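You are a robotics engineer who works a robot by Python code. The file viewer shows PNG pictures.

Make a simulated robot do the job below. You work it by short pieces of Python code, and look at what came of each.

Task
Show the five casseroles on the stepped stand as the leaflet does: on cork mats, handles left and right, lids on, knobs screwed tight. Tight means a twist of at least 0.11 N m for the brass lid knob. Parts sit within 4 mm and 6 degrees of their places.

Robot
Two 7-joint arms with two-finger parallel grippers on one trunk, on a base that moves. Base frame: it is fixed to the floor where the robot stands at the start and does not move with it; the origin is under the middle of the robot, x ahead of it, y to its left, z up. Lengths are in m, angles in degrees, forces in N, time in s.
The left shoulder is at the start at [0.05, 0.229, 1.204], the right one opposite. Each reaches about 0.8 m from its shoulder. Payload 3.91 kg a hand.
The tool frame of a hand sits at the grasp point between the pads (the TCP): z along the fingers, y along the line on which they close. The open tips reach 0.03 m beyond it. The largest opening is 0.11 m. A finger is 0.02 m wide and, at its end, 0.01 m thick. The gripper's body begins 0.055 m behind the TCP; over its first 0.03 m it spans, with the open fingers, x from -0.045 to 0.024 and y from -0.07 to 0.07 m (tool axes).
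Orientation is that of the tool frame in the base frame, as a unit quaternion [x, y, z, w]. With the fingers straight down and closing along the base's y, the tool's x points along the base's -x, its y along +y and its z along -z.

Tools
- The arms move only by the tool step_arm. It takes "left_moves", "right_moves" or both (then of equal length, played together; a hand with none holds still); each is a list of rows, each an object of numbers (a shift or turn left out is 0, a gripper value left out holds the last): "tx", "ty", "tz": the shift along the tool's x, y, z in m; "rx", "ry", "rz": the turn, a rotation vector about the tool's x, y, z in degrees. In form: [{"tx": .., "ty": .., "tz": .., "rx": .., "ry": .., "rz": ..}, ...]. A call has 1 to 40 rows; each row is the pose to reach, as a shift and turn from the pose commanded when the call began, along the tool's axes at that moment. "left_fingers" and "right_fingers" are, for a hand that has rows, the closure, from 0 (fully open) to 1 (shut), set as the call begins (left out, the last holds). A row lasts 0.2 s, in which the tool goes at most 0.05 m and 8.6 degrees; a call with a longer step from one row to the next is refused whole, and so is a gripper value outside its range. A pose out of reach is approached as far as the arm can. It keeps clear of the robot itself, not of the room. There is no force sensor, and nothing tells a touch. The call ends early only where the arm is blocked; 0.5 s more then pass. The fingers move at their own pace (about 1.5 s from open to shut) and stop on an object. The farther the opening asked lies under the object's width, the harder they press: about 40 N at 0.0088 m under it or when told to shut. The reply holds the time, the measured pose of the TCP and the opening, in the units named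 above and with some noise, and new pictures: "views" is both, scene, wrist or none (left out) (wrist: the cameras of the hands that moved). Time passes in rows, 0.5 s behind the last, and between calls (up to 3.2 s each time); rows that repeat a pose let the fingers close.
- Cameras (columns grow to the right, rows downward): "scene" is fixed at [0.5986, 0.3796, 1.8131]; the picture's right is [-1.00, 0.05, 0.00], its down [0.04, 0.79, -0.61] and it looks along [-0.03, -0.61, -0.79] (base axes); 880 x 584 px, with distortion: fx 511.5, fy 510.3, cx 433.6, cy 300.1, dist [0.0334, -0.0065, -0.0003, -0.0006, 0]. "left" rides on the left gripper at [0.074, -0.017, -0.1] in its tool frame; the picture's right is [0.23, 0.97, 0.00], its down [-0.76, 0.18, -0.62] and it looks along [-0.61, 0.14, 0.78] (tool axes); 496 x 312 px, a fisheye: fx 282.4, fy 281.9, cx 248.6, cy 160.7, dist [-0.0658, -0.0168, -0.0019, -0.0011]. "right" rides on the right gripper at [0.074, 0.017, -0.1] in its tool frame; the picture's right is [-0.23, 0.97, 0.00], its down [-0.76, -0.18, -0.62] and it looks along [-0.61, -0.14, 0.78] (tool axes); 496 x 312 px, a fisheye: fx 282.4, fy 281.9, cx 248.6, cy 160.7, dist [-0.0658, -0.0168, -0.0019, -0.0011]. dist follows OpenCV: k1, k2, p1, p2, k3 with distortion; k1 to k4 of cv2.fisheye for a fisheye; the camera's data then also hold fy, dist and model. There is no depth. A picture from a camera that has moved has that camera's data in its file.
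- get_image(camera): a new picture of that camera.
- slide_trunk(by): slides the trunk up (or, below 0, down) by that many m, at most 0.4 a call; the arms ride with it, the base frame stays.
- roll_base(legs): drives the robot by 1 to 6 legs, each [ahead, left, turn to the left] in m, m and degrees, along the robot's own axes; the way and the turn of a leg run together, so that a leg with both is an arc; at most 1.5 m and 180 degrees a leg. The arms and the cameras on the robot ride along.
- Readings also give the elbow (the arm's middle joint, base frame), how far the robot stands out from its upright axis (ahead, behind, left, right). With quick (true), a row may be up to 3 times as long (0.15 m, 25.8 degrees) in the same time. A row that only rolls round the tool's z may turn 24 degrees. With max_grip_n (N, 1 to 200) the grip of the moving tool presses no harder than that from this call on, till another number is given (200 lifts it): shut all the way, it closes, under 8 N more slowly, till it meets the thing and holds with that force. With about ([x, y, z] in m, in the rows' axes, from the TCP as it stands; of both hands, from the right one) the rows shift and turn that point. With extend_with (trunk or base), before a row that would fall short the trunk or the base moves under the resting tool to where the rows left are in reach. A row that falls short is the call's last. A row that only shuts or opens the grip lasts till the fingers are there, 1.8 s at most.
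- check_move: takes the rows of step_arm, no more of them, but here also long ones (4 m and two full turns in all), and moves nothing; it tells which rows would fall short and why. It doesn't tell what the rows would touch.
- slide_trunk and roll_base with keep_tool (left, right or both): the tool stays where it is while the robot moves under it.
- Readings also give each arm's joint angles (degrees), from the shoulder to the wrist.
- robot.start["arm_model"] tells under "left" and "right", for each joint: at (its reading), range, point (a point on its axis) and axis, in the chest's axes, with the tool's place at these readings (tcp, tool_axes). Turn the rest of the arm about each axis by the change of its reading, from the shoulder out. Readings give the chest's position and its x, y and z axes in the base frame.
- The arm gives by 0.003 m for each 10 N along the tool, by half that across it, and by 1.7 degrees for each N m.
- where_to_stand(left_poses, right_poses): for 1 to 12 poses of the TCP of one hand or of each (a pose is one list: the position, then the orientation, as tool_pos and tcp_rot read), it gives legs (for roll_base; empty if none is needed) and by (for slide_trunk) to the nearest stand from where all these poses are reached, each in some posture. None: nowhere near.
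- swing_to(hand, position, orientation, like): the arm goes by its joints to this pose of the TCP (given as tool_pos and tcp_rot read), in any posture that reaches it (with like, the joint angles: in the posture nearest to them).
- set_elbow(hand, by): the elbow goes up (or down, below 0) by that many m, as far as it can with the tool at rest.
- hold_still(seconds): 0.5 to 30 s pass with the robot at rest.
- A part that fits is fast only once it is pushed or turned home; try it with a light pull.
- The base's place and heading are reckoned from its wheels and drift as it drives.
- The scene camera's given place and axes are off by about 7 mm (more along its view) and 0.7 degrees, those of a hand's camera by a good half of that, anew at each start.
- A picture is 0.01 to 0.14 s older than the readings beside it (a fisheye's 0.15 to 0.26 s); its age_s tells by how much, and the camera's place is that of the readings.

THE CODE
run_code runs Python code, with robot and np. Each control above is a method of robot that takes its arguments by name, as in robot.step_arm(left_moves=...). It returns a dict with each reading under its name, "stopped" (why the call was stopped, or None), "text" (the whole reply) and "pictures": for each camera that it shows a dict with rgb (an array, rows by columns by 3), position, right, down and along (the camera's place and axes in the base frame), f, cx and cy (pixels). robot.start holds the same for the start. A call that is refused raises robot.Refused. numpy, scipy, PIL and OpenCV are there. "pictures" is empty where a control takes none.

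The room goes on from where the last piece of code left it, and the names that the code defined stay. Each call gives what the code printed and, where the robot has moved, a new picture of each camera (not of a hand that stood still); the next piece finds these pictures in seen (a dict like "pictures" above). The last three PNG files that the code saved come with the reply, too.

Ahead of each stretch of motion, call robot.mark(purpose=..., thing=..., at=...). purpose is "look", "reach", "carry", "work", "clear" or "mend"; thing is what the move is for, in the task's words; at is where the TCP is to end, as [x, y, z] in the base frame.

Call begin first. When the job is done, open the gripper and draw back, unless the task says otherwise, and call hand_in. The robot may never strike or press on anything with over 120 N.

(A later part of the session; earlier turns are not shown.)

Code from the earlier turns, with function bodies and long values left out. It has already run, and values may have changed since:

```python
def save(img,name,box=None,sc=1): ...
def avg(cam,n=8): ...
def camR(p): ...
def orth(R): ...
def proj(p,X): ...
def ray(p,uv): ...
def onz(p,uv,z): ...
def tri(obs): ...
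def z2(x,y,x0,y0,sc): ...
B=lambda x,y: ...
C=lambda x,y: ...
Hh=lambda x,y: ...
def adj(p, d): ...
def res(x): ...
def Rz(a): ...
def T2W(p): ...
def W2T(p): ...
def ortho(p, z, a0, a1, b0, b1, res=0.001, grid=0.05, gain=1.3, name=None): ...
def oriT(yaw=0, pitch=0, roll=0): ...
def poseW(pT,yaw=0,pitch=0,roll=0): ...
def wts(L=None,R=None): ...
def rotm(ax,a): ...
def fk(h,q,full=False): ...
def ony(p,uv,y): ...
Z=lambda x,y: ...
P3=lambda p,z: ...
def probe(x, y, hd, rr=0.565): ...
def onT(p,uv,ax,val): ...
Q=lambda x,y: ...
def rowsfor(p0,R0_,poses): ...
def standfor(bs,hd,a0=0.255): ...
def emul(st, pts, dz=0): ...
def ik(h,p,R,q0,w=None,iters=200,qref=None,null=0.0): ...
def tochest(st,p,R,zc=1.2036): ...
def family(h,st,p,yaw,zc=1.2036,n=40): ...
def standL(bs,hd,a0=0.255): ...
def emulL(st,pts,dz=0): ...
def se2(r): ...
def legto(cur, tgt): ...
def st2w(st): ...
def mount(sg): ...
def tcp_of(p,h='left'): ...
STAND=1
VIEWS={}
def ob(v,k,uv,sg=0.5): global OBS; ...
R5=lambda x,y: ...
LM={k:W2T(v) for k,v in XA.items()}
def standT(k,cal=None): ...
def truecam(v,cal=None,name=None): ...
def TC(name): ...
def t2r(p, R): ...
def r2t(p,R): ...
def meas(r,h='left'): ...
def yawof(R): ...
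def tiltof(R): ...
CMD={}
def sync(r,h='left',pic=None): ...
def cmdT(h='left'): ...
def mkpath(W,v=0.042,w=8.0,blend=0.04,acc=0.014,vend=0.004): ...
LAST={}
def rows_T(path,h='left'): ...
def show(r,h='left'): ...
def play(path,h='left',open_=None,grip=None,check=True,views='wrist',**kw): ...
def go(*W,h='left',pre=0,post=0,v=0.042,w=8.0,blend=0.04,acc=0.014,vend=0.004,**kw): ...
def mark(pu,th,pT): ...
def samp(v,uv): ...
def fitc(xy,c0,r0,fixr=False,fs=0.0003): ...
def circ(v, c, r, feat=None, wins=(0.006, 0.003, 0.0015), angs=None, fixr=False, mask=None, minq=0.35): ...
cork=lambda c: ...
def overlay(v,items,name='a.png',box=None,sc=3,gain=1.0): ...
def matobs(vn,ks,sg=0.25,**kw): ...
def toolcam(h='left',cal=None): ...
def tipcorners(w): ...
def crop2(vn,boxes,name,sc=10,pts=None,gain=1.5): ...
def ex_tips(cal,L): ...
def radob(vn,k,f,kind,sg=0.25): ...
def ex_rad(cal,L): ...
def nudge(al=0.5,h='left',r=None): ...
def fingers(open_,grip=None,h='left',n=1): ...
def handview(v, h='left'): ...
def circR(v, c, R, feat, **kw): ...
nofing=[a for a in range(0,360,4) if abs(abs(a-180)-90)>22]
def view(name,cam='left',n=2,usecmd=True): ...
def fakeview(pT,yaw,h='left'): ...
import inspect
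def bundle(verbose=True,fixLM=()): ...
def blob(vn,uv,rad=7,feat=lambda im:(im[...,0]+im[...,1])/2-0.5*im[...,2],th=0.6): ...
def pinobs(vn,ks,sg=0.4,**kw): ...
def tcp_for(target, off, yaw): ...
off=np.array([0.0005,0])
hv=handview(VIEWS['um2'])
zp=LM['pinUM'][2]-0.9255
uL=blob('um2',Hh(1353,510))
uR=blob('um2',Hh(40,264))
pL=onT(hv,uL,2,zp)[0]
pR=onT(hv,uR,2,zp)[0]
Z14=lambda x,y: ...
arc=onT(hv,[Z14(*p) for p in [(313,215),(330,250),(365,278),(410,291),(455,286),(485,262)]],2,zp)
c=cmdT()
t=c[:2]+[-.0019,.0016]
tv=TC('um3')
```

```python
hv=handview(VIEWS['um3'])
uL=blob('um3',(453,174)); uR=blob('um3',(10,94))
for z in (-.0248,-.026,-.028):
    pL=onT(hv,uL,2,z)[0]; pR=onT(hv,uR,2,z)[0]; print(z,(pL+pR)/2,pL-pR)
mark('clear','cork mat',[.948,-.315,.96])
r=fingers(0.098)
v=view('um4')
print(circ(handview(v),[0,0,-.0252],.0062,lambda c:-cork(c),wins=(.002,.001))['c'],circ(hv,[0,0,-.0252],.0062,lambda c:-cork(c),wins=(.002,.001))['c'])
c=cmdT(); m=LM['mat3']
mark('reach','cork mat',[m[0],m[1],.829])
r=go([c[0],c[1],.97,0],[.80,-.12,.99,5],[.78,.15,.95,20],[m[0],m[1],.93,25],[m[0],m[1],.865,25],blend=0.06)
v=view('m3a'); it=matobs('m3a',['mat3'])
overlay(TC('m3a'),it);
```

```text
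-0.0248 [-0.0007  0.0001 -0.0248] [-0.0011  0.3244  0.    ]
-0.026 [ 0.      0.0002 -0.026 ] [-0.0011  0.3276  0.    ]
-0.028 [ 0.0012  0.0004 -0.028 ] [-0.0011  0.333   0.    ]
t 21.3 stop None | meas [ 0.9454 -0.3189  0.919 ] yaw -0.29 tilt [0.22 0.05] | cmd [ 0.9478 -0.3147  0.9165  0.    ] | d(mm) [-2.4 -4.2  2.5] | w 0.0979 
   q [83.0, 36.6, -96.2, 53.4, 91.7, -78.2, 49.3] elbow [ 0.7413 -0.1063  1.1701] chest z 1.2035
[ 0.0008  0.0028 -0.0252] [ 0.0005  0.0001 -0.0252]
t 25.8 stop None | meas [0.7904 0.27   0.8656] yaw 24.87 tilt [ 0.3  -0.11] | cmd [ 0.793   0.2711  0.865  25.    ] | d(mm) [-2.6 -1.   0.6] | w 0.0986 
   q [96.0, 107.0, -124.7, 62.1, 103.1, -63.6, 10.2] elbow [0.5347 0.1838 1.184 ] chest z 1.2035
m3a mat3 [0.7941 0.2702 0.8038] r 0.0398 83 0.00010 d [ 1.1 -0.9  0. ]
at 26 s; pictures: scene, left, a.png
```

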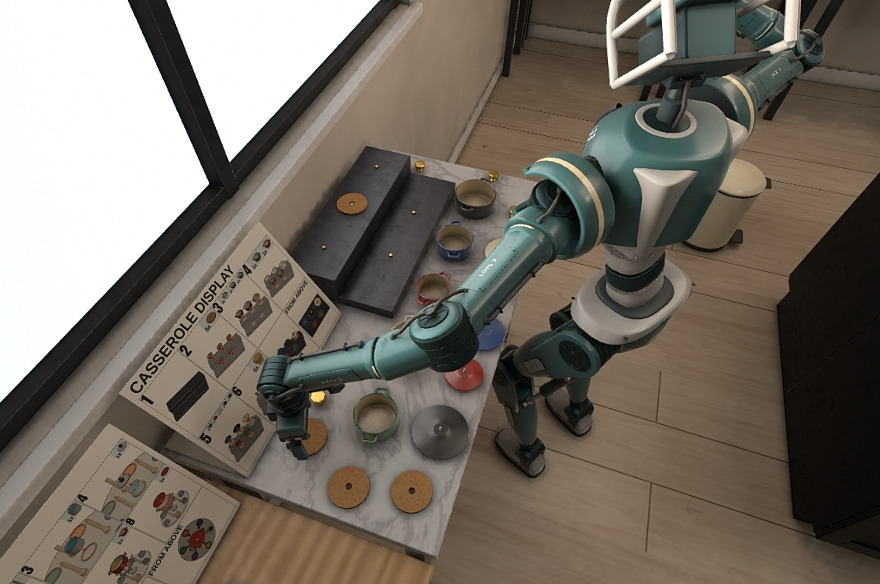

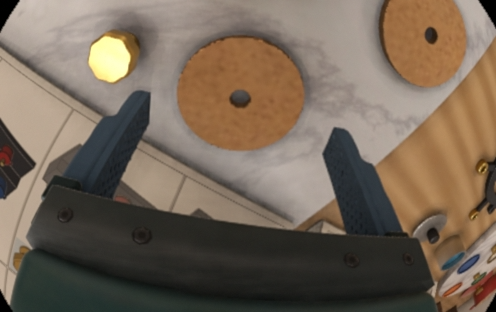

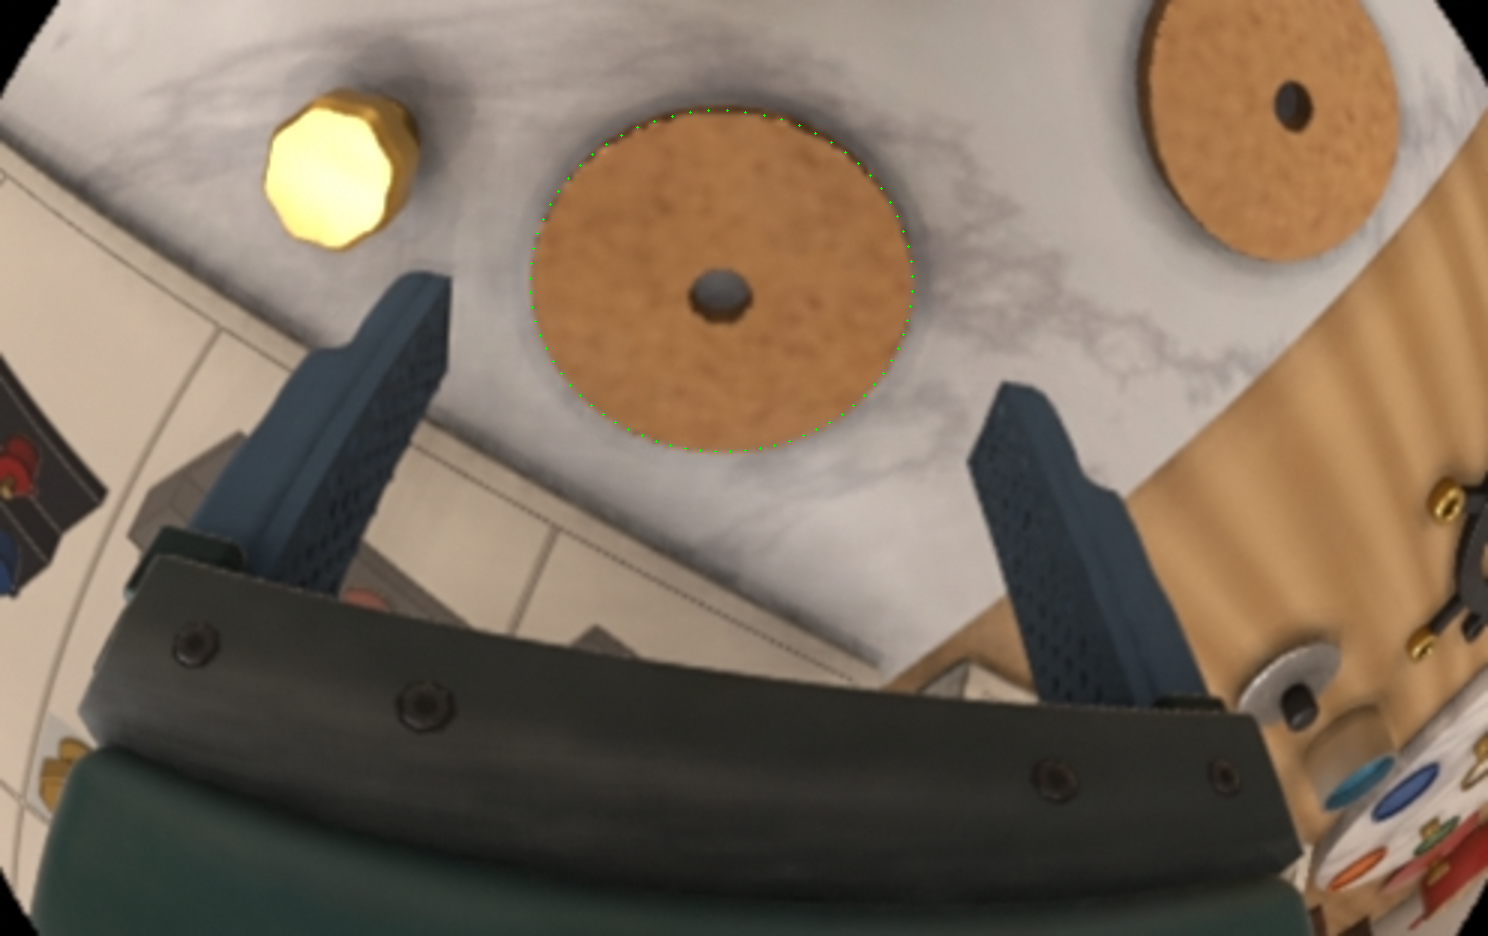

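```python
def mat_rel(vn,z):
    hv=handview(VIEWS[vn]); f=circ(hv,[0,0,z],.04,cork); f2=circR(hv,f['c'],.04,cork); return f['c'],f['r'],f2['c']
print(mat_rel('m3a',.8038-.865))
matobs('m3a',['mat2'],0.4)
m=it[0][0]
r=go([m[0],m[1],.8292,25])
r=fingers(0,15)
v=view('m3b'); hv=handview(v); print(circR(hv,[0,0,-.0252],.04,cork,angs=nofing)['c'])
mark('carry','cork mat',[LM['pinUL'][0],LM['pinUL'][1],.919])
c=cmdT(); t=LM['pinUL'][:2]+[-.0020,.0008]
r=go([c[0],c[1],.92,25],[.79,.0,.96,10],[.83,-.14,.965,0],[t[0],t[1],.96,0],[t[0],t[1],.926,0],blend=0.05)
v=view('ul1'); tv=TC('ul1')
overlay(tv,[(LM['pinUM'],.0045),(LM['pinUL'],.0045)],'a.png')
overlay(tv,[(LM['pinUL'],.0042)],'b.png',box=(215,105,265,155),sc=14,gain=1.5);
save(VIEWS['um4']['rgb'],'c.png',(150,40,340,200),4)
```

```text
(array([ 0.0007, -0.0013, -0.0612]), np.float64(0.039805074776247756), array([ 0.001 , -0.0012, -0.062 ]))
m3a mat2 [0.6716 0.3351 0.8038] r 0.0399 65 0.00009 d [ 2.1 -1.1  0. ]
t 26.8 stop None | meas [0.7913 0.2687 0.8317] yaw 24.87 tilt [ 0.3  -0.11] | cmd [ 0.7941  0.2702  0.8292 25.    ] | d(mm) [-2.8 -1.5  2.5] | w 0.0986 
   q [103.3, 102.9, -140.3, 57.2, 109.9, -57.5, 7.4] elbow [0.5541 0.1736 1.1796] chest z 1.2046
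t 29.1 stop None | meas [0.7913 0.2688 0.8316] yaw 24.87 tilt [ 0.3  -0.11] | cmd [ 0.7941  0.2702  0.8292 25.    ] | d(mm) [-2.8 -1.4  2.4] | w 0.0782 
   q [103.2, 103.0, -140.2, 57.2, 109.9, -57.4, 7.4] elbow [0.5541 0.1736 1.1796] chest z 1.2046
[-0.0002  0.0001 -0.0263]
t 33.3 stop None | meas [ 0.9477 -0.1521  0.9269] yaw -0.06 tilt [ 0.25 -0.07] | cmd [ 0.9484 -0.1501  0.926   0.    ] | d(mm) [-0.7 -2.   0.9] | w 0.0773 
   q [85.3, 61.4, -99.7, 69.0, 92.8, -76.1, 40.1] elbow [0.7129 0.0266 1.1874] chest z 1.2039
at 33 s; pictures: scene, left, a.png, b.png, c.png
```

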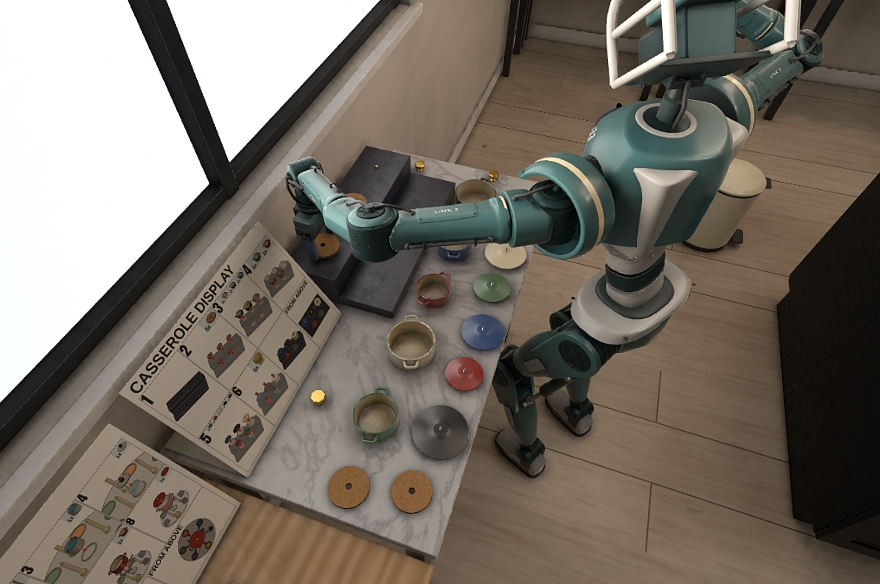

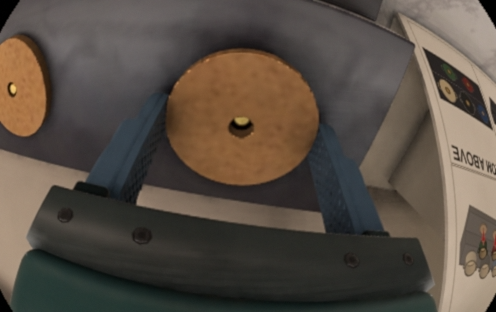

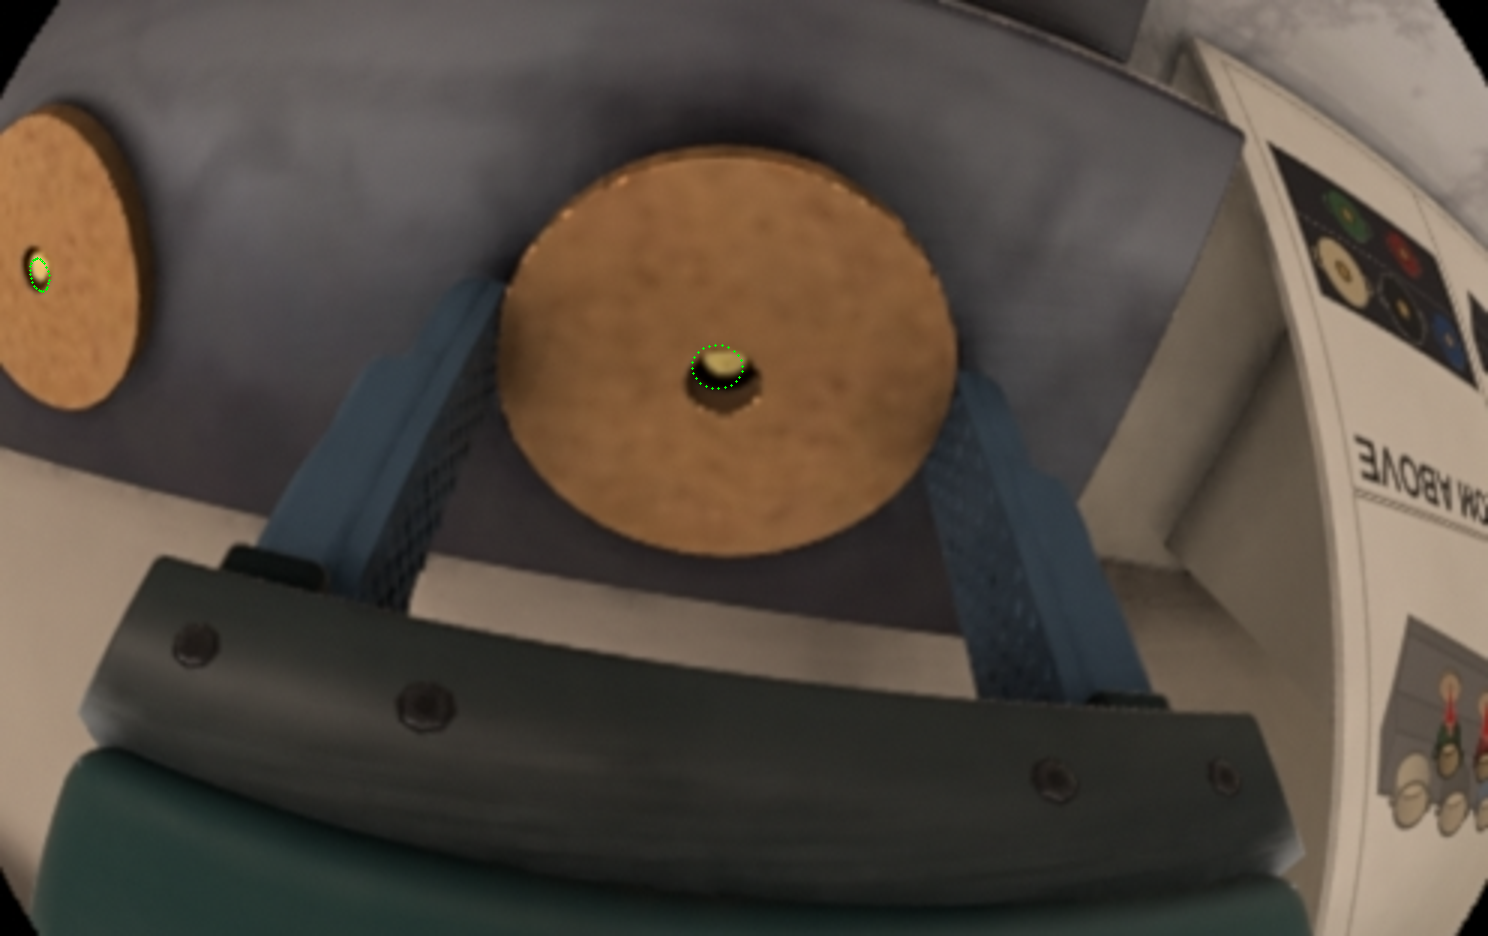

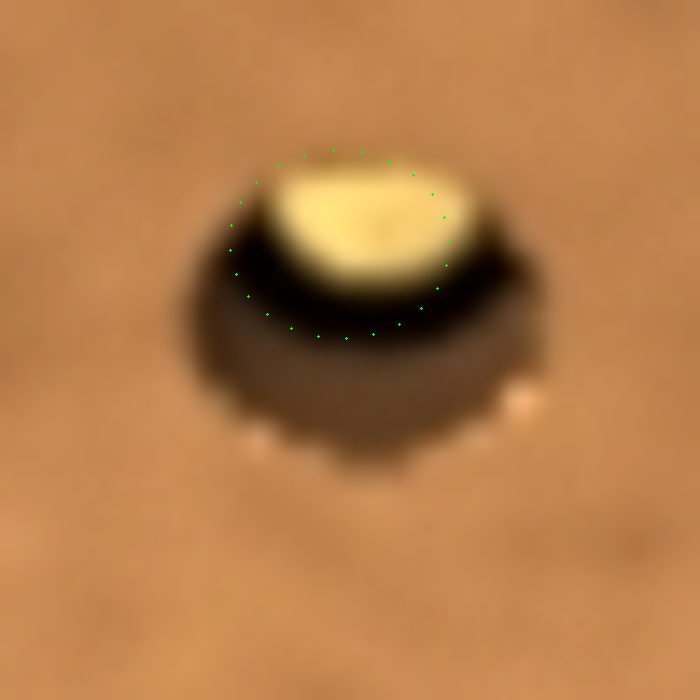

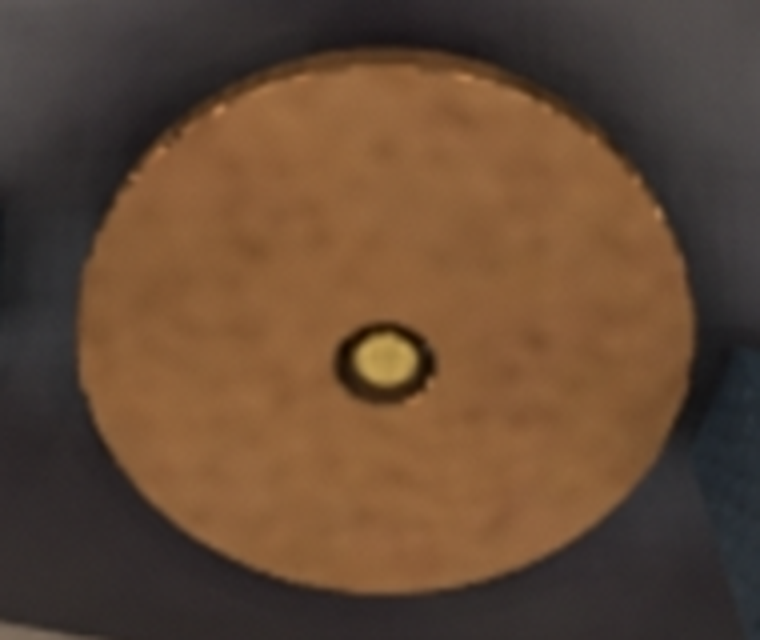

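```python
def shiftcmd(dT,h='left'):
    d=standT(STAND)[0].T@T2W(dT); CMD[h]=(CMD[h][0]+d,CMD[h][1])
    for v in VIEWS.values():
        if v.get('cmd') and v['stand']==STAND and v['cam']==h: v['position']=v['position']+d
shiftcmd([-.0020,-.0012,.0012])
src=inspect.getsource(bundle) if False else None
def pin_in_hole(vn,zp,zm):
    hv=handview(VIEWS[vn])
    h_=circ(hv,[0,0,zm],.0062,lambda c:-cork(c),wins=(.002,.001),angs=np.arange(-120,121,5))
    best=None
    for c0 in ([0,0],[-.002,0],[.001,.001],[-.001,.002],[-.001,-.002]):
        try: f=circ(hv,[c0[0],c0[1],zp],.0040,lambda c:c[:,1],wins=(.002,.001,.0007),angs=np.arange(-60,61,6),fixr=True,minq=.6)
        except Exception: continue
        if best is None or (f['n'],-f['rms'])>(best['n'],-best['rms']): best=f
    print('hole',h_['c'],h_['r'],'pin',best['c'],best['n'],best['rms'])
    overlay(hv,[(h_['c'],h_['r'],(255,0,0)),(best['c'],.004)],'b.png',box=(215,105,265,155),sc=10,gain=1.5)
    return (best['c']-h_['c'])[:2],best
d,b_=pin_in_hole('um2',-.0338,-.0252); print(d)
d,b_=pin_in_hole('ul1',-.0343,-.0263); print(d)
ob('ul1','pinUM',blob('ul1',Hh(38,270),rad=5),.6); ob('ul1','pinUL',b_['uv'],.6)
c=cmdT(); t=c[:2]+d
r=go([t[0],t[1],c[2]-.0005,0],[t[0],t[1],c[2]-.0060,0],blend=0.001,v=0.004,acc=0.003)
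v=view('ul2'); overlay(v,[],'a.png',box=(150,40,340,200),sc=4,gain=1.5);
```

```text
hole [ 0.0009  0.     -0.0252] 0.0062161378383751775 pin [-0.0013  0.0015 -0.0338] 21 5.7531464697410314e-05
[-0.0022  0.0015]
hole [ 0.0001 -0.0001 -0.0263] 0.006197905832207434 pin [-0.0008  0.0001 -0.0343] 21 2.726939273068902e-05
[-0.0009  0.0002]
t 34.0 stop None | meas [ 0.9458 -0.151   0.9213] yaw -0.06 tilt [ 0.25 -0.07] | cmd [ 0.9455 -0.1511  0.9212  0.    ] | d(mm) [0.3 0.  0.1] | w 0.0773 
   q [84.8, 61.7, -99.8, 69.7, 92.6, -75.4, 40.5] elbow [0.7107 0.0219 1.1832] chest z 1.2039
at 34 s; pictures: scene, left, b.png, a.png
```

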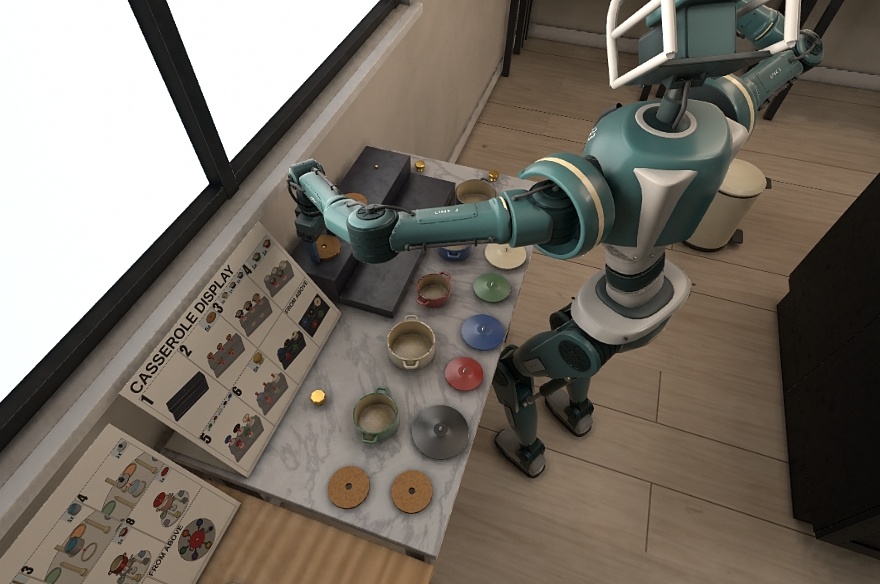

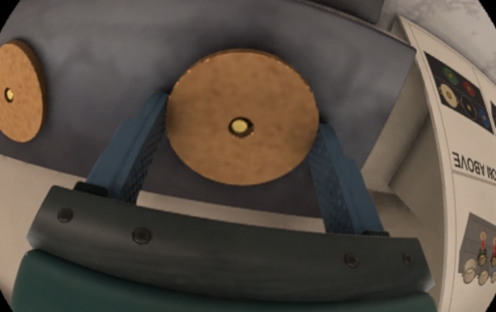

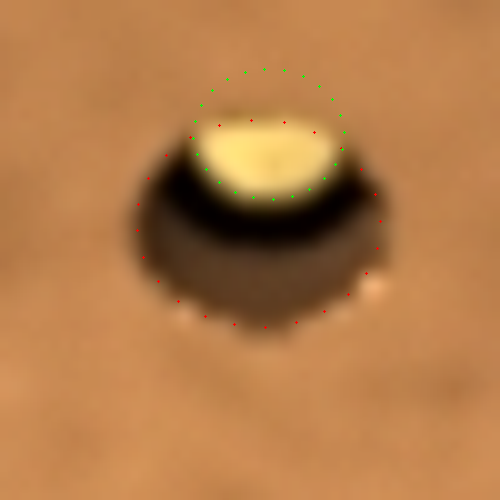

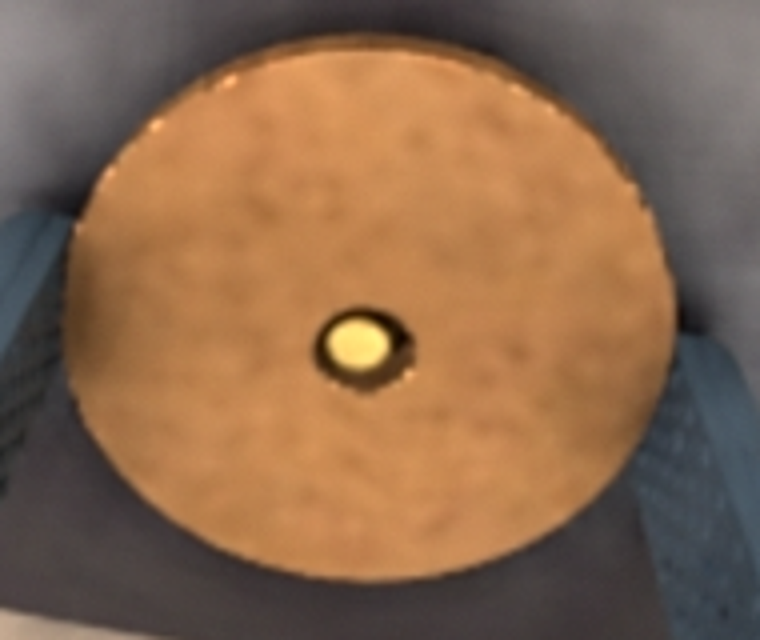

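```python
mark('clear','cork mat',[.946,-.151,.96])
r=fingers(0.098)
v=view('ul3'); hv=handview(v); print('mat top rel',circR(hv,[0,0,-.0263],.04,cork,angs=nofing)['c'],cmdT())
bundle()
for k in sorted(LM):
    if k.startswith(('pin','up','stand','mat')): print(k,LM[k])
c=cmdT(); m=LM['mat2']
mark('reach','cork mat',[m[0],m[1],.83])
r=go([c[0],c[1],.965,0],[.80,-.11,.98,8],[.72,.22,.95,30],[m[0],m[1],.92,35],[m[0],m[1],.865,35],blend=0.06)
v=view('m2a'); it=matobs('m2a',['mat2']); print(mat_rel('m2a',LM['mat2'][2]-.865))
overlay(TC('m2a'),it); save(VIEWS['ul3']['rgb'],'c.png',(150,40,340,200),3)
```

```text
t 34.5 stop None | meas [ 0.9457 -0.1511  0.9212] yaw -0.06 tilt [ 0.25 -0.07] | cmd [ 0.9455 -0.1511  0.9212  0.    ] | d(mm) [ 0.2 -0.  -0. ] | w 0.0973 
   q [84.7, 61.7, -99.8, 69.7, 92.5, -75.4, 40.5] elbow [0.7107 0.0219 1.1832] chest z 1.2039
mat top rel [-0.0007 -0.0002 -0.0259] [ 0.9455 -0.1511  0.9212  0.    ]
cost 45.5 n 99 left [-0.0008  0.0045  0.0036 -0.0016  0.0061  0.0074] stand [0.0036 0.0044 0.0329] []
mat1 [0.5491 0.303  0.8054]
mat2 [0.6667 0.3349 0.8054]
mat3 [0.7895 0.2702 0.8054]
mat4 [0.7913 0.0955 0.8054]
mat5 [ 0.9952 -0.6228  0.8054]
pinLL [ 0.8068 -0.2295  0.8328]
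pinLR [ 0.8067 -0.3988  0.8328]
pinUL [ 0.9458 -0.1497  0.8935]
pinUM [ 0.9458 -0.3145  0.8936]
pinUR [ 0.9456 -0.4794  0.8935]
standNL [ 0.7379 -0.0645  0.8255]
standNR [ 0.7371 -0.5627  0.8254]
upFR [ 1.0139 -0.5615  0.886 ]
upNL [ 0.8778 -0.0661  0.8859]
upNR [ 0.8776 -0.5628  0.886 ]
t 38.8 stop None | meas [0.6672 0.334  0.8648] yaw 34.91 tilt [0.1  0.06] | cmd [ 0.6667  0.3349  0.865  35.    ] | d(mm) [ 0.5 -0.8 -0.2] | w 0.0973 
   q [101.9, 128.7, -117.7, 69.4, 89.3, -70.1, 10.1] elbow [0.4195 0.1994 1.1561] chest z 1.2034
m2a mat2 [0.6638 0.336  0.8054] r 0.0389 90 0.00009 d [-3.   1.1  0. ]
(array([-0.0018,  0.0026, -0.0596]), np.float64(0.03891112962118814), array([ 0.0002,  0.003 , -0.064 ]))
at 39 s; pictures: scene, left, a.png, c.png
```

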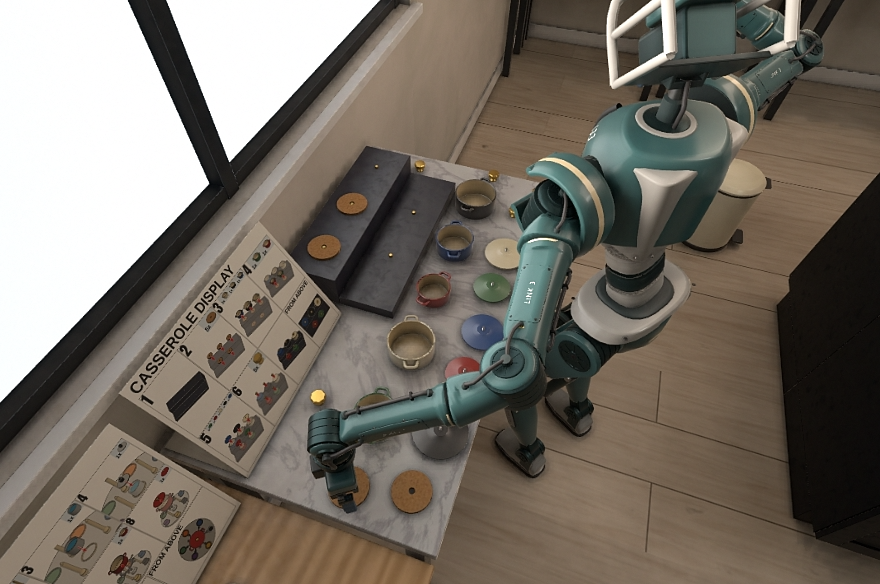

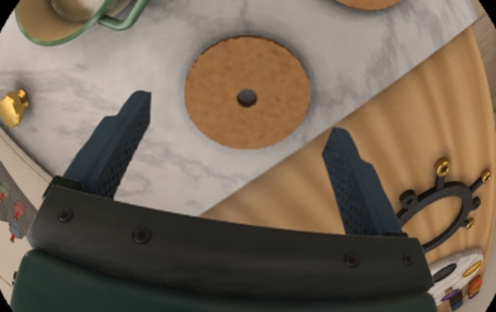

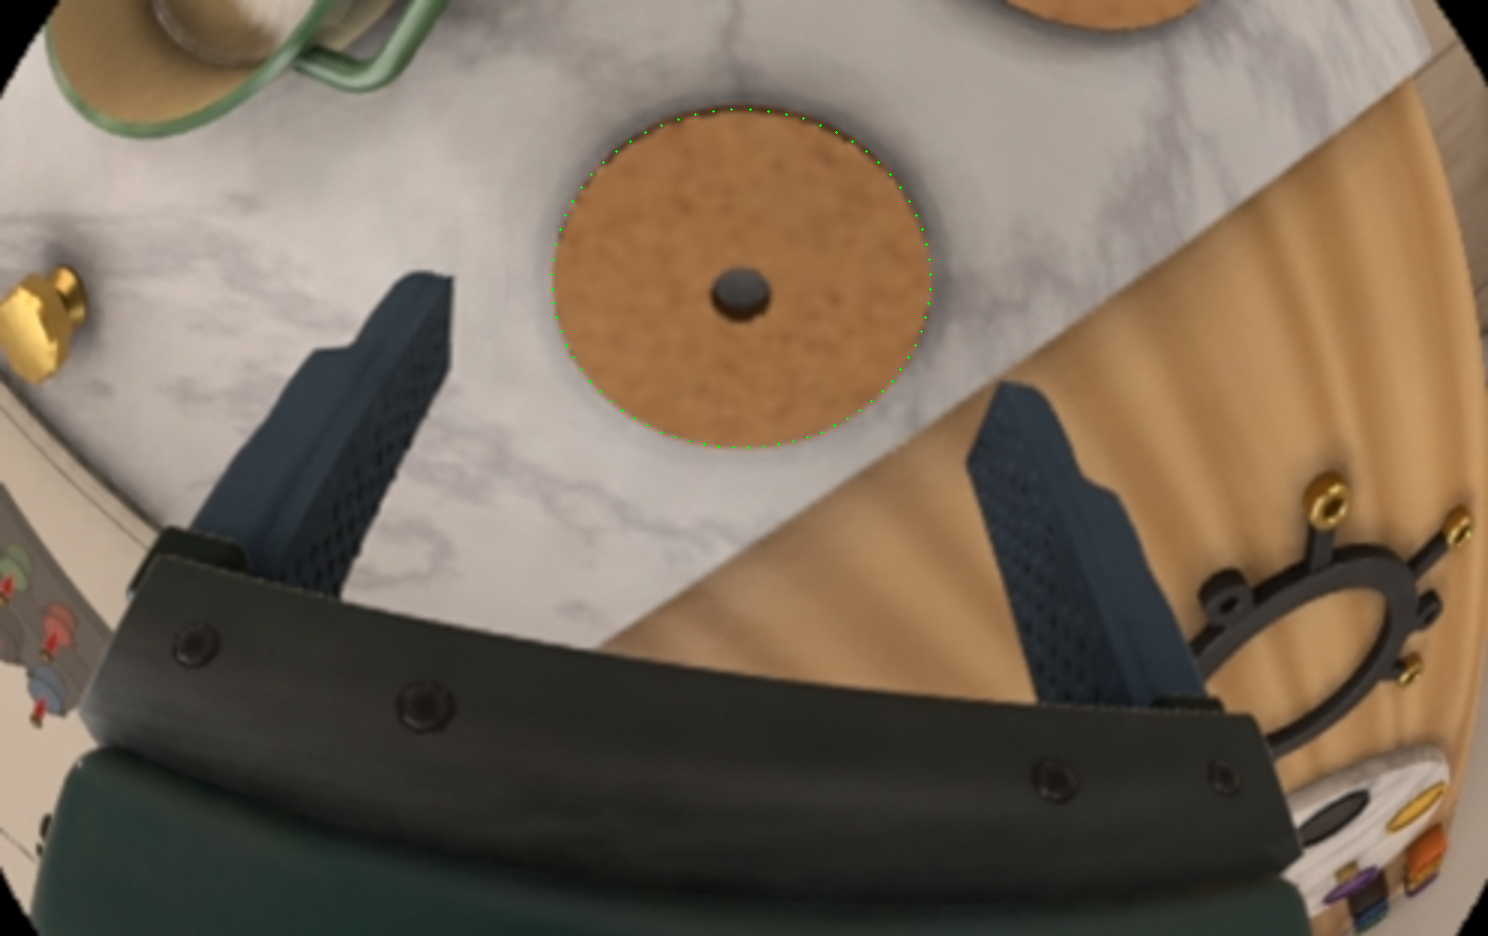

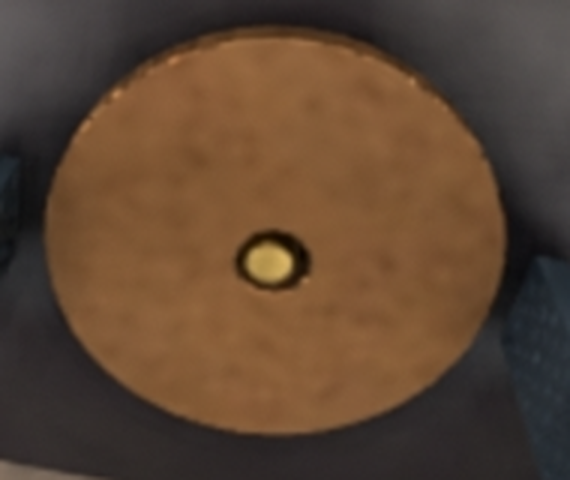

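```python
print(VIEWS['m2a']['age_s'],seen['left']['age_s'])
v=view('m2a2'); print(mat_rel('m2a2',-.06), v['age_s'])
v=dict(seen['left']); VIEWS['tmp']=v; print(mat_rel('tmp',-.06))
print(mat_rel('m3a',-.06),mat_rel('m4b',-.056))
print(r2t(*VIEWS['m2a']['read'])[0],r2t(*VIEWS['m2a2']['read'])[0])
matobs('S0',['mat1','mat2','mat3','mat4']);
print(LAST['r']['text'])
```

```text
0.191 0.191
(array([-0.0016,  0.0027, -0.06  ]), np.float64(0.039018531058191655), array([ 0.0002,  0.0031, -0.0639])) 0.191
(array([-0.0016,  0.0027, -0.06  ]), np.float64(0.039017294801906535), array([ 0.0002,  0.003 , -0.0639]))
(array([-0.0001, -0.0013, -0.06  ]), np.float64(0.0394764412382779), array([ 0.0009, -0.0012, -0.0621])) (array([-0.0051, -0.0035, -0.056 ]), np.float64(0.03982637297582961), array([-0.0048, -0.0035, -0.0567]))
[0.6689 0.3349 0.8654] [0.6689 0.3349 0.8654]
S0 mat1 [0.5492 0.3029 0.8054] r 0.0397 90 0.00007 d [ 0.1 -0.   0. ]
S0 mat2 [0.6669 0.3349 0.8054] r 0.0397 90 0.00005 d [0.1 0.  0. ]
S0 mat3 [0.7893 0.2702 0.8054] r 0.0398 90 0.00007 d [-0.2  0.   0. ]
S0 mat4 [0.7913 0.0953 0.8054] r 0.0398 90 0.00007 d [ 0.  -0.1  0. ]
t: 38.8
left_tool_pos: [0.7535, 0.0352, 0.8648]
left_tcp_rot: [-0.096, 0.995, 0.0, 0.001]
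left_gripper_width: 0.0973
left_joint angles: [101.9, 128.7, -117.7, 69.4, 89.3, -70.1, 10.1]
left_elbow: [0.4725, 0.0124, 1.1561]
right_tool_pos: [-0.0272, -0.7995, 1.1665]
right_tcp_rot: [0.474, 0.88, 0.0, 0.0]
right_gripper_width: 0.1098
right_joint angles: [44.9, 93.0, -12.1, 126.1, -67.4, 114.6, -140.4]
right_elbow: [-0.2837, -0.7038, 1.2274]
left joints allow a turn about the tool's z of: [180.0, -160.0]
trunk travel left (down, up): [-0.424, 0.079]
robot x, y, heading: [0.142, -0.3595, -56.2]
stands out: [0.323, 0.295, 0.779, 0.602]
chest position: [0.1392, -0.3592, 1.2034]
chest axes: [[0.5525, -0.8335, 0.0], [0.8335, 0.5525, -0.0001], [0.0001, 0.0001, 1.0]]
at 39 s; pictures: none, as the robot has not moved
```

```python
def rel2T(off):  # hand view frame -> table frame at the commanded pose
    c=cmdT(); return c[:3]+Rz(np.radians(c[3]))@np.array(off,float)
o_=mat_rel('m2a',-.063)[2]; m=rel2T(o_); print(m)
r=go([m[0],m[1],m[2]+.0265,35])
v=view('m2b'); o_=circR(handview(v),[0,0,-.0262],.04,cork,angs=nofing)['c']; print(o_)
```

```text
[0.6652 0.3375 0.801 ]
t 40.0 stop None | meas [0.6663 0.3372 0.8296] yaw 34.91 tilt [0.1  0.06] | cmd [ 0.6652  0.3375  0.8275 35.    ] | d(mm) [ 1.1 -0.2  2.1] | w 0.0973 
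   q [107.5, 127.2, -125.5, 64.2, 89.6, -66.2, 7.8] elbow [0.4324 0.1967 1.1393] chest z 1.2033
[-0.0002 -0.0007 -0.0254]
at 40 s; pictures: scene, left
```

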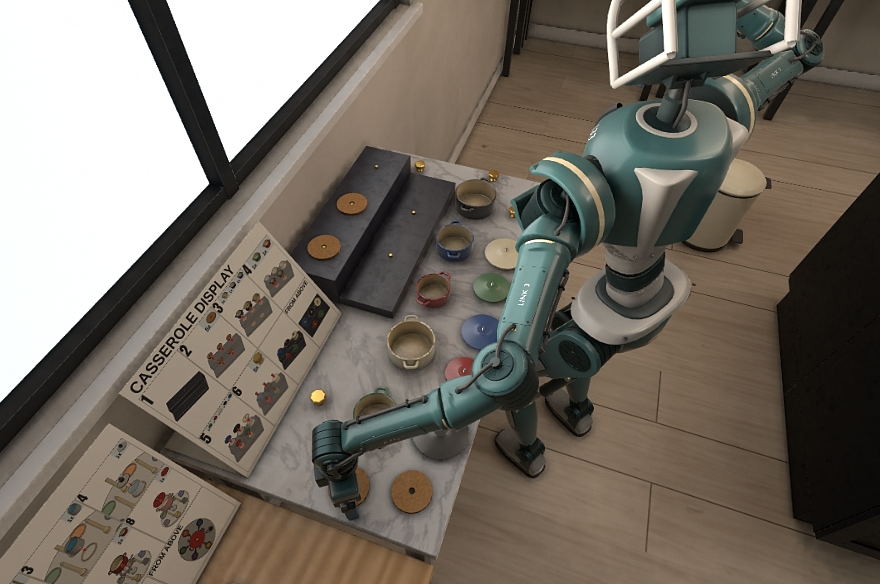

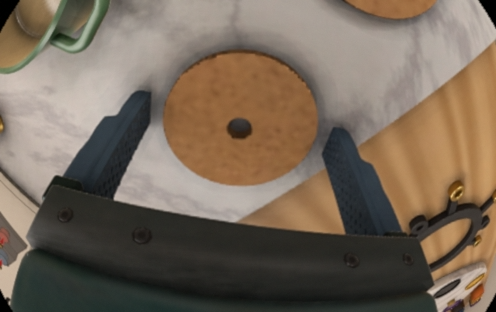

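```python
r=fingers(0,15)
v=view('m2c'); zm=circR(handview(v),[0,0,-.0252],.04,cork,angs=nofing)['c']; print(zm)
t=LM['pinLR']; mark('carry','cork mat',[t[0],t[1],.86])
c=cmdT()
r=go([c[0],c[1],.935,35],[.76,0,.95,10],[t[0],t[1]+.02,.93,-5],[t[0],t[1],.90,-5],[t[0],t[1],t[2]+.0335,-5],blend=0.05,post=1)
v=view('lr1'); d,b_=pin_in_hole('lr1',-.0335,zm[2]); print(d)
overlay(TC('lr1'),[(LM[k],.0045) for k in ('pinLL','pinLR','pinUR','pinUM')],'a.png');
```

```text
t 42.2 stop None | meas [0.6666 0.3375 0.8296] yaw 34.67 tilt [ 0.06 -0.1 ] | cmd [ 0.6652  0.3375  0.8275 35.    ] | d(mm) [ 1.4 -0.   2.1] | w 0.0778 
   q [107.5, 127.1, -125.5, 63.9, 89.7, -66.4, 7.6] elbow [0.4325 0.1964 1.1382] chest z 1.2031
[-0.0008  0.0001 -0.0251]
t 47.5 stop None | meas [ 0.8079 -0.3967  0.8658] yaw -4.71 tilt [0. 0.] | cmd [ 0.8067 -0.3988  0.8663 -5.    ] | d(mm) [ 1.2  2.1 -0.5] | w 0.0778 
   q [81.7, 33.1, -104.5, 78.5, 86.6, -70.2, 74.7] elbow [ 0.7357 -0.1246  1.1599] chest z 1.2044
hole [-0.0002  0.0001 -0.0251] 0.006258588709016789 pin [-0.0017 -0.0022 -0.0335] 17 2.746565969671301e-05
[-0.0015 -0.0023]
at 48 s; pictures: scene, left, b.png, a.png
```

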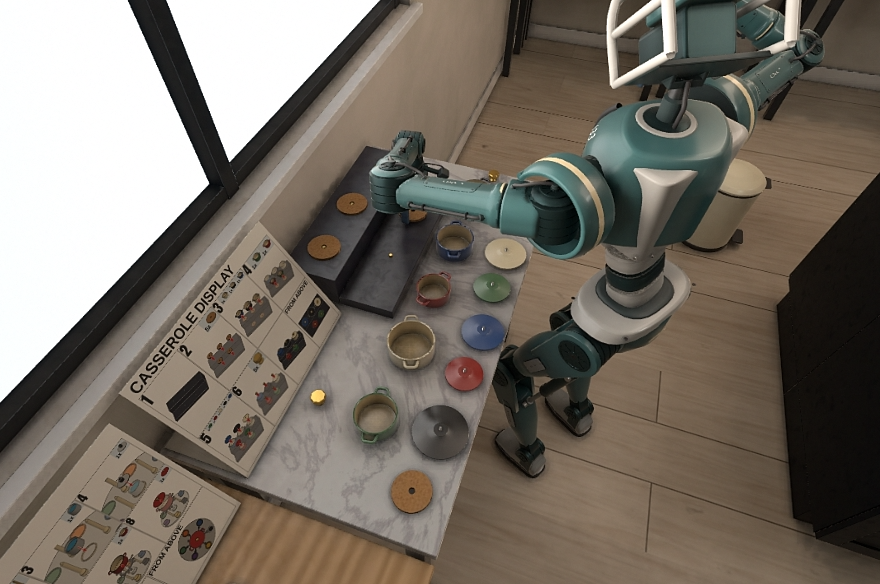

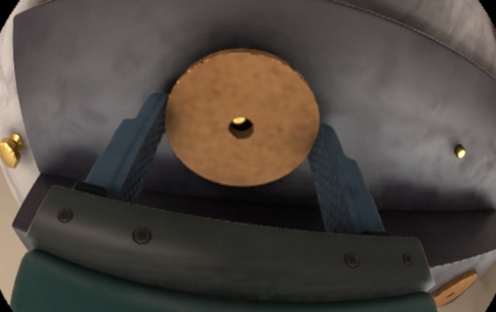

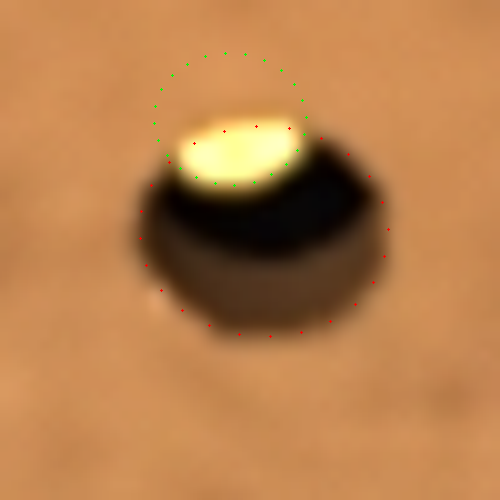

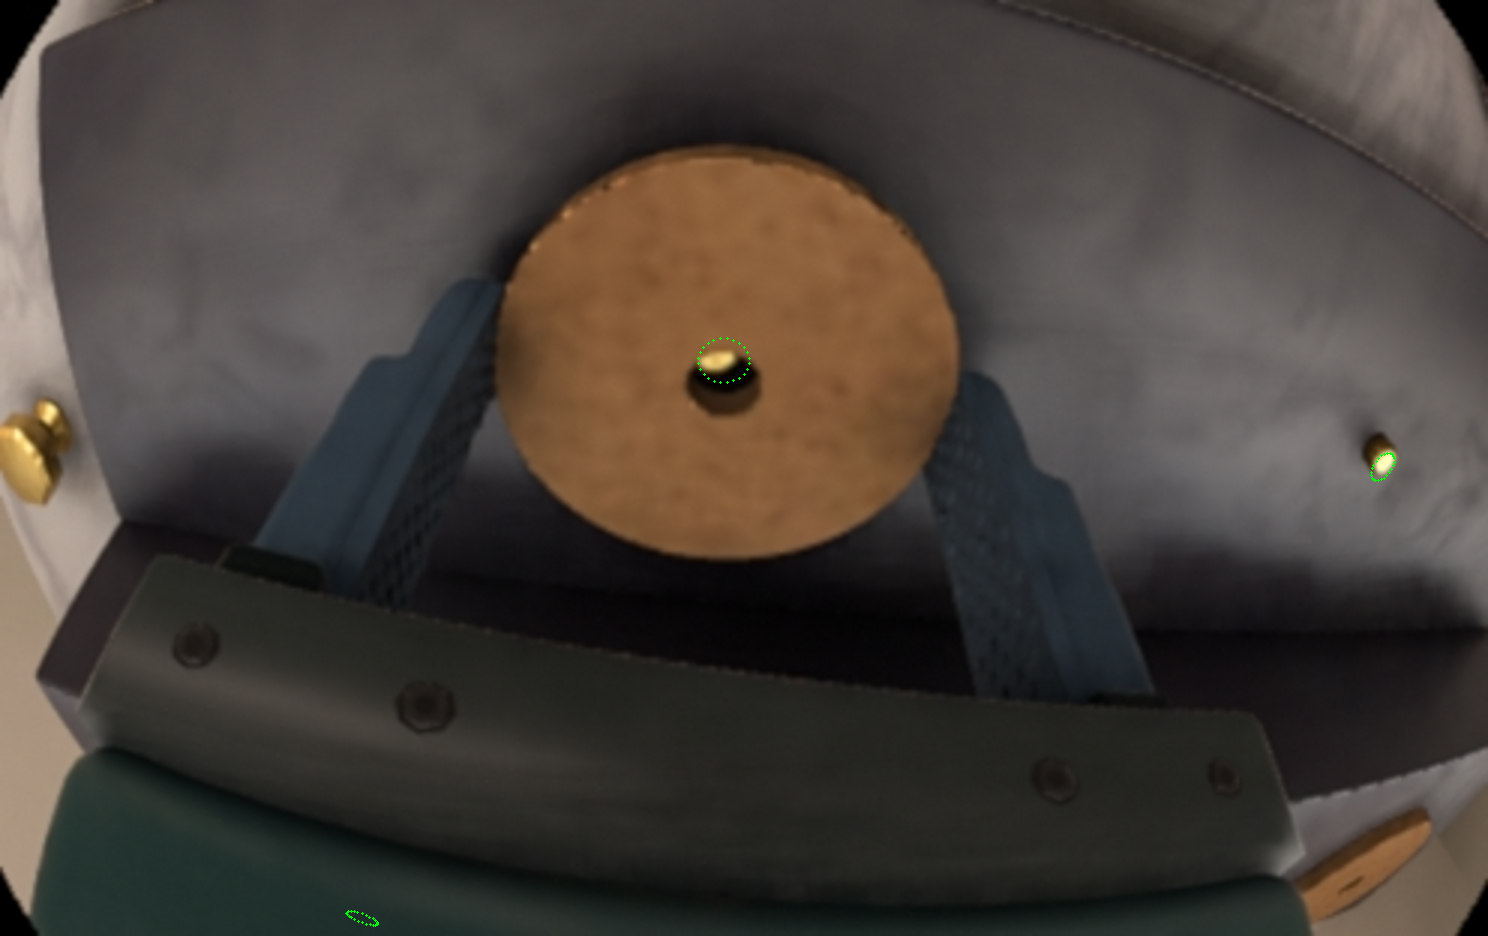

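```python
hv=handview(VIEWS['lr1']); uL=blob('lr1',Hh(1384,464))
for z in (-.0315,-.0335,-.0355):
    pL=onT(hv,uL,2,z)[0]; pR=onT(hv,b_['uv'],2,z)[0]; print(z,pL,pR,np.linalg.norm(pL-pR),np.degrees(np.arctan2((pL-pR)[0],(pL-pR)[1])))
print(onT(hv,[Hh(44,50),Hh(122,520),Hh(38,678)],2,-.0385))
```

```text
-0.0315 [-0.0173  0.1648 -0.0315] [-0.0028 -0.0023 -0.0315] 0.16776820351483623 -4.957784410675912
-0.0335 [-0.0164  0.1676 -0.0335] [-0.0017 -0.0022 -0.0335] 0.17039204529996232 -4.95778441067591
-0.0355 [-0.0155  0.1703 -0.0355] [-0.0006 -0.002  -0.0355] 0.1730158870850884 -4.95778441067591
[[-0.0561 -0.1687 -0.0385]
 [ 0.0804 -0.1569 -0.0385]
 [ 0.2032 -0.2686 -0.0385]]
at 48 s; pictures: none, as the robot has not moved
```

```python
ob('lr1','pinLL',uL,.4); ob('lr1','pinLR',b_['uv'],.6)
c=cmdT(); t=rel2T([-.0017,-.0023,0])
r=go([t[0],t[1],c[2]-.0003,c[3]],[t[0],t[1],c[2]-.0052,c[3]],blend=0.001,v=0.004,acc=0.003)
v=view('lr2'); overlay(v,[],'a.png',box=(150,40,340,200),sc=4,gain=1.5);
```

```text
t 48.5 stop None | meas [ 0.8046 -0.4011  0.8604] yaw -4.82 tilt [-0.06  0.34] | cmd [ 0.8048 -0.4009  0.8611 -5.    ] | d(mm) [-0.1 -0.2 -0.7] | w 0.0778 
   q [81.0, 32.3, -104.5, 78.0, 86.2, -69.7, 75.1] elbow [ 0.7386 -0.1255  1.1551] chest z 1.2044
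at 49 s; pictures: scene, left, a.png
```

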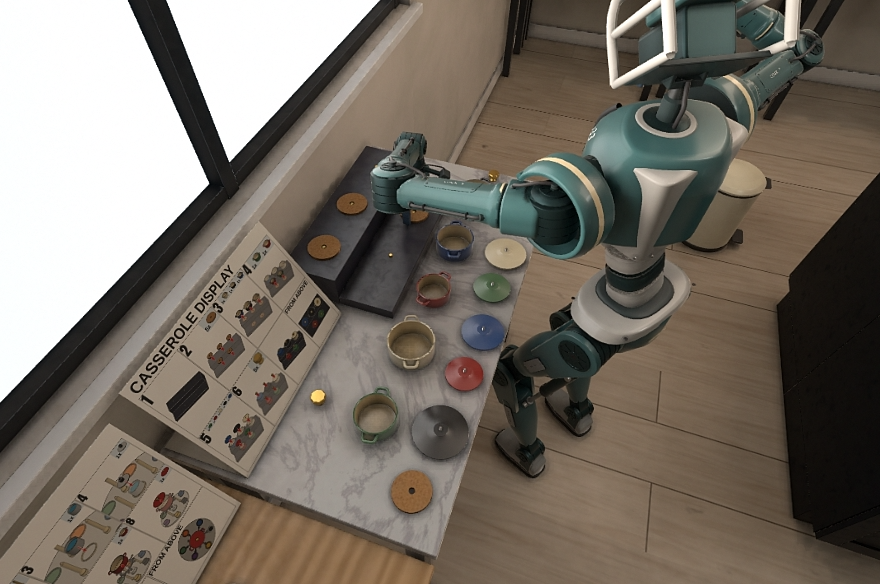

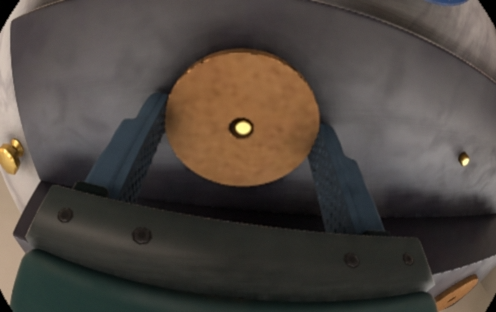

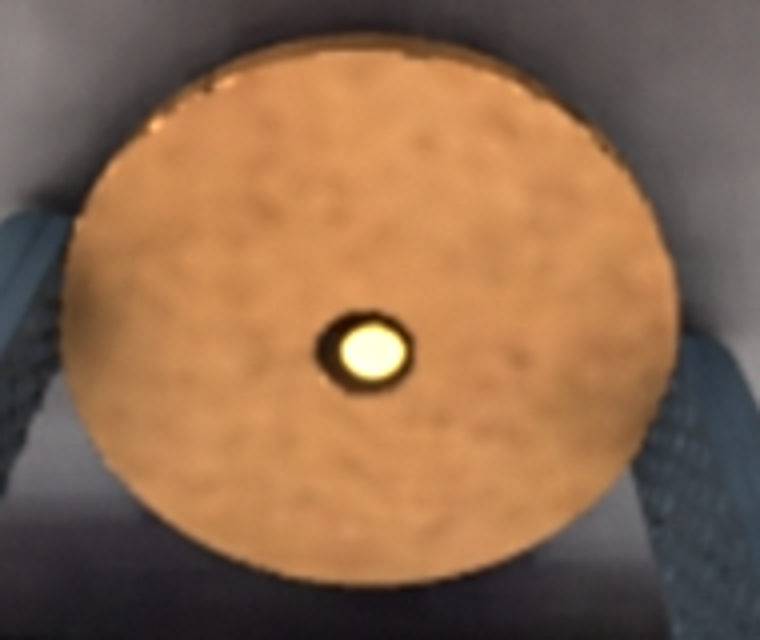

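```python
mark('clear','cork mat',[.805,-.40,.92])
r=fingers(0.098)
v=view('lr3'); hv=handview(v); print('mat top rel',circR(hv,[0,0,-.0263],.04,cork,angs=nofing)['c'],cmdT())
c=cmdT(); m=LM['mat1']+[-.001,.002,-.002]
mark('reach','cork mat',[m[0],m[1],.83])
r=go([c[0],c[1],.935,c[3]],[.77,-.02,.95,15],[.62,.25,.93,38],[m[0],m[1],.91,40],[m[0],m[1],.86,40],blend=0.05,post=1)
v=view('m1a'); it=matobs('m1a',['mat1']); print(mat_rel('m1a',LM['mat1'][2]-.86))
overlay(TC('m1a'),it,sc=2); save(VIEWS['lr3']['rgb'],'c.png',(150,40,340,200),3)
```

```text
t 49.3 stop None | meas [ 0.8047 -0.4012  0.8606] yaw -4.82 tilt [0.06 0.36] | cmd [ 0.8048 -0.4009  0.8611 -5.    ] | d(mm) [-0.1 -0.3 -0.5] | w 0.0983 
   q [81.0, 32.3, -104.5, 78.0, 86.2, -69.8, 75.1] elbow [ 0.7386 -0.1255  1.1551] chest z 1.2044
mat top rel [-0.0004  0.     -0.0257] [ 0.8048 -0.4009  0.8611 -5.    ]
t 54.6 stop None | meas [0.5502 0.3073 0.8598] yaw 39.76 tilt [ 0.06 -0.1 ] | cmd [ 0.5481  0.305   0.86   40.    ] | d(mm) [ 2.1  2.3 -0.2] | w 0.0983 
   q [75.2, 139.6, -124.2, 90.1, 105.5, -47.1, 13.1] elbow [0.357  0.1891 1.2518] chest z 1.2027
m1a mat1 [0.5465 0.3034 0.8054] r 0.0400 89 0.00013 d [-2.6  0.4  0. ]
(array([-0.0022, -0.0002, -0.0546]), np.float64(0.040030779487761674), array([-0.0023, -0.0002, -0.0545]))
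at 55 s; pictures: scene, left, a.png, c.png
```

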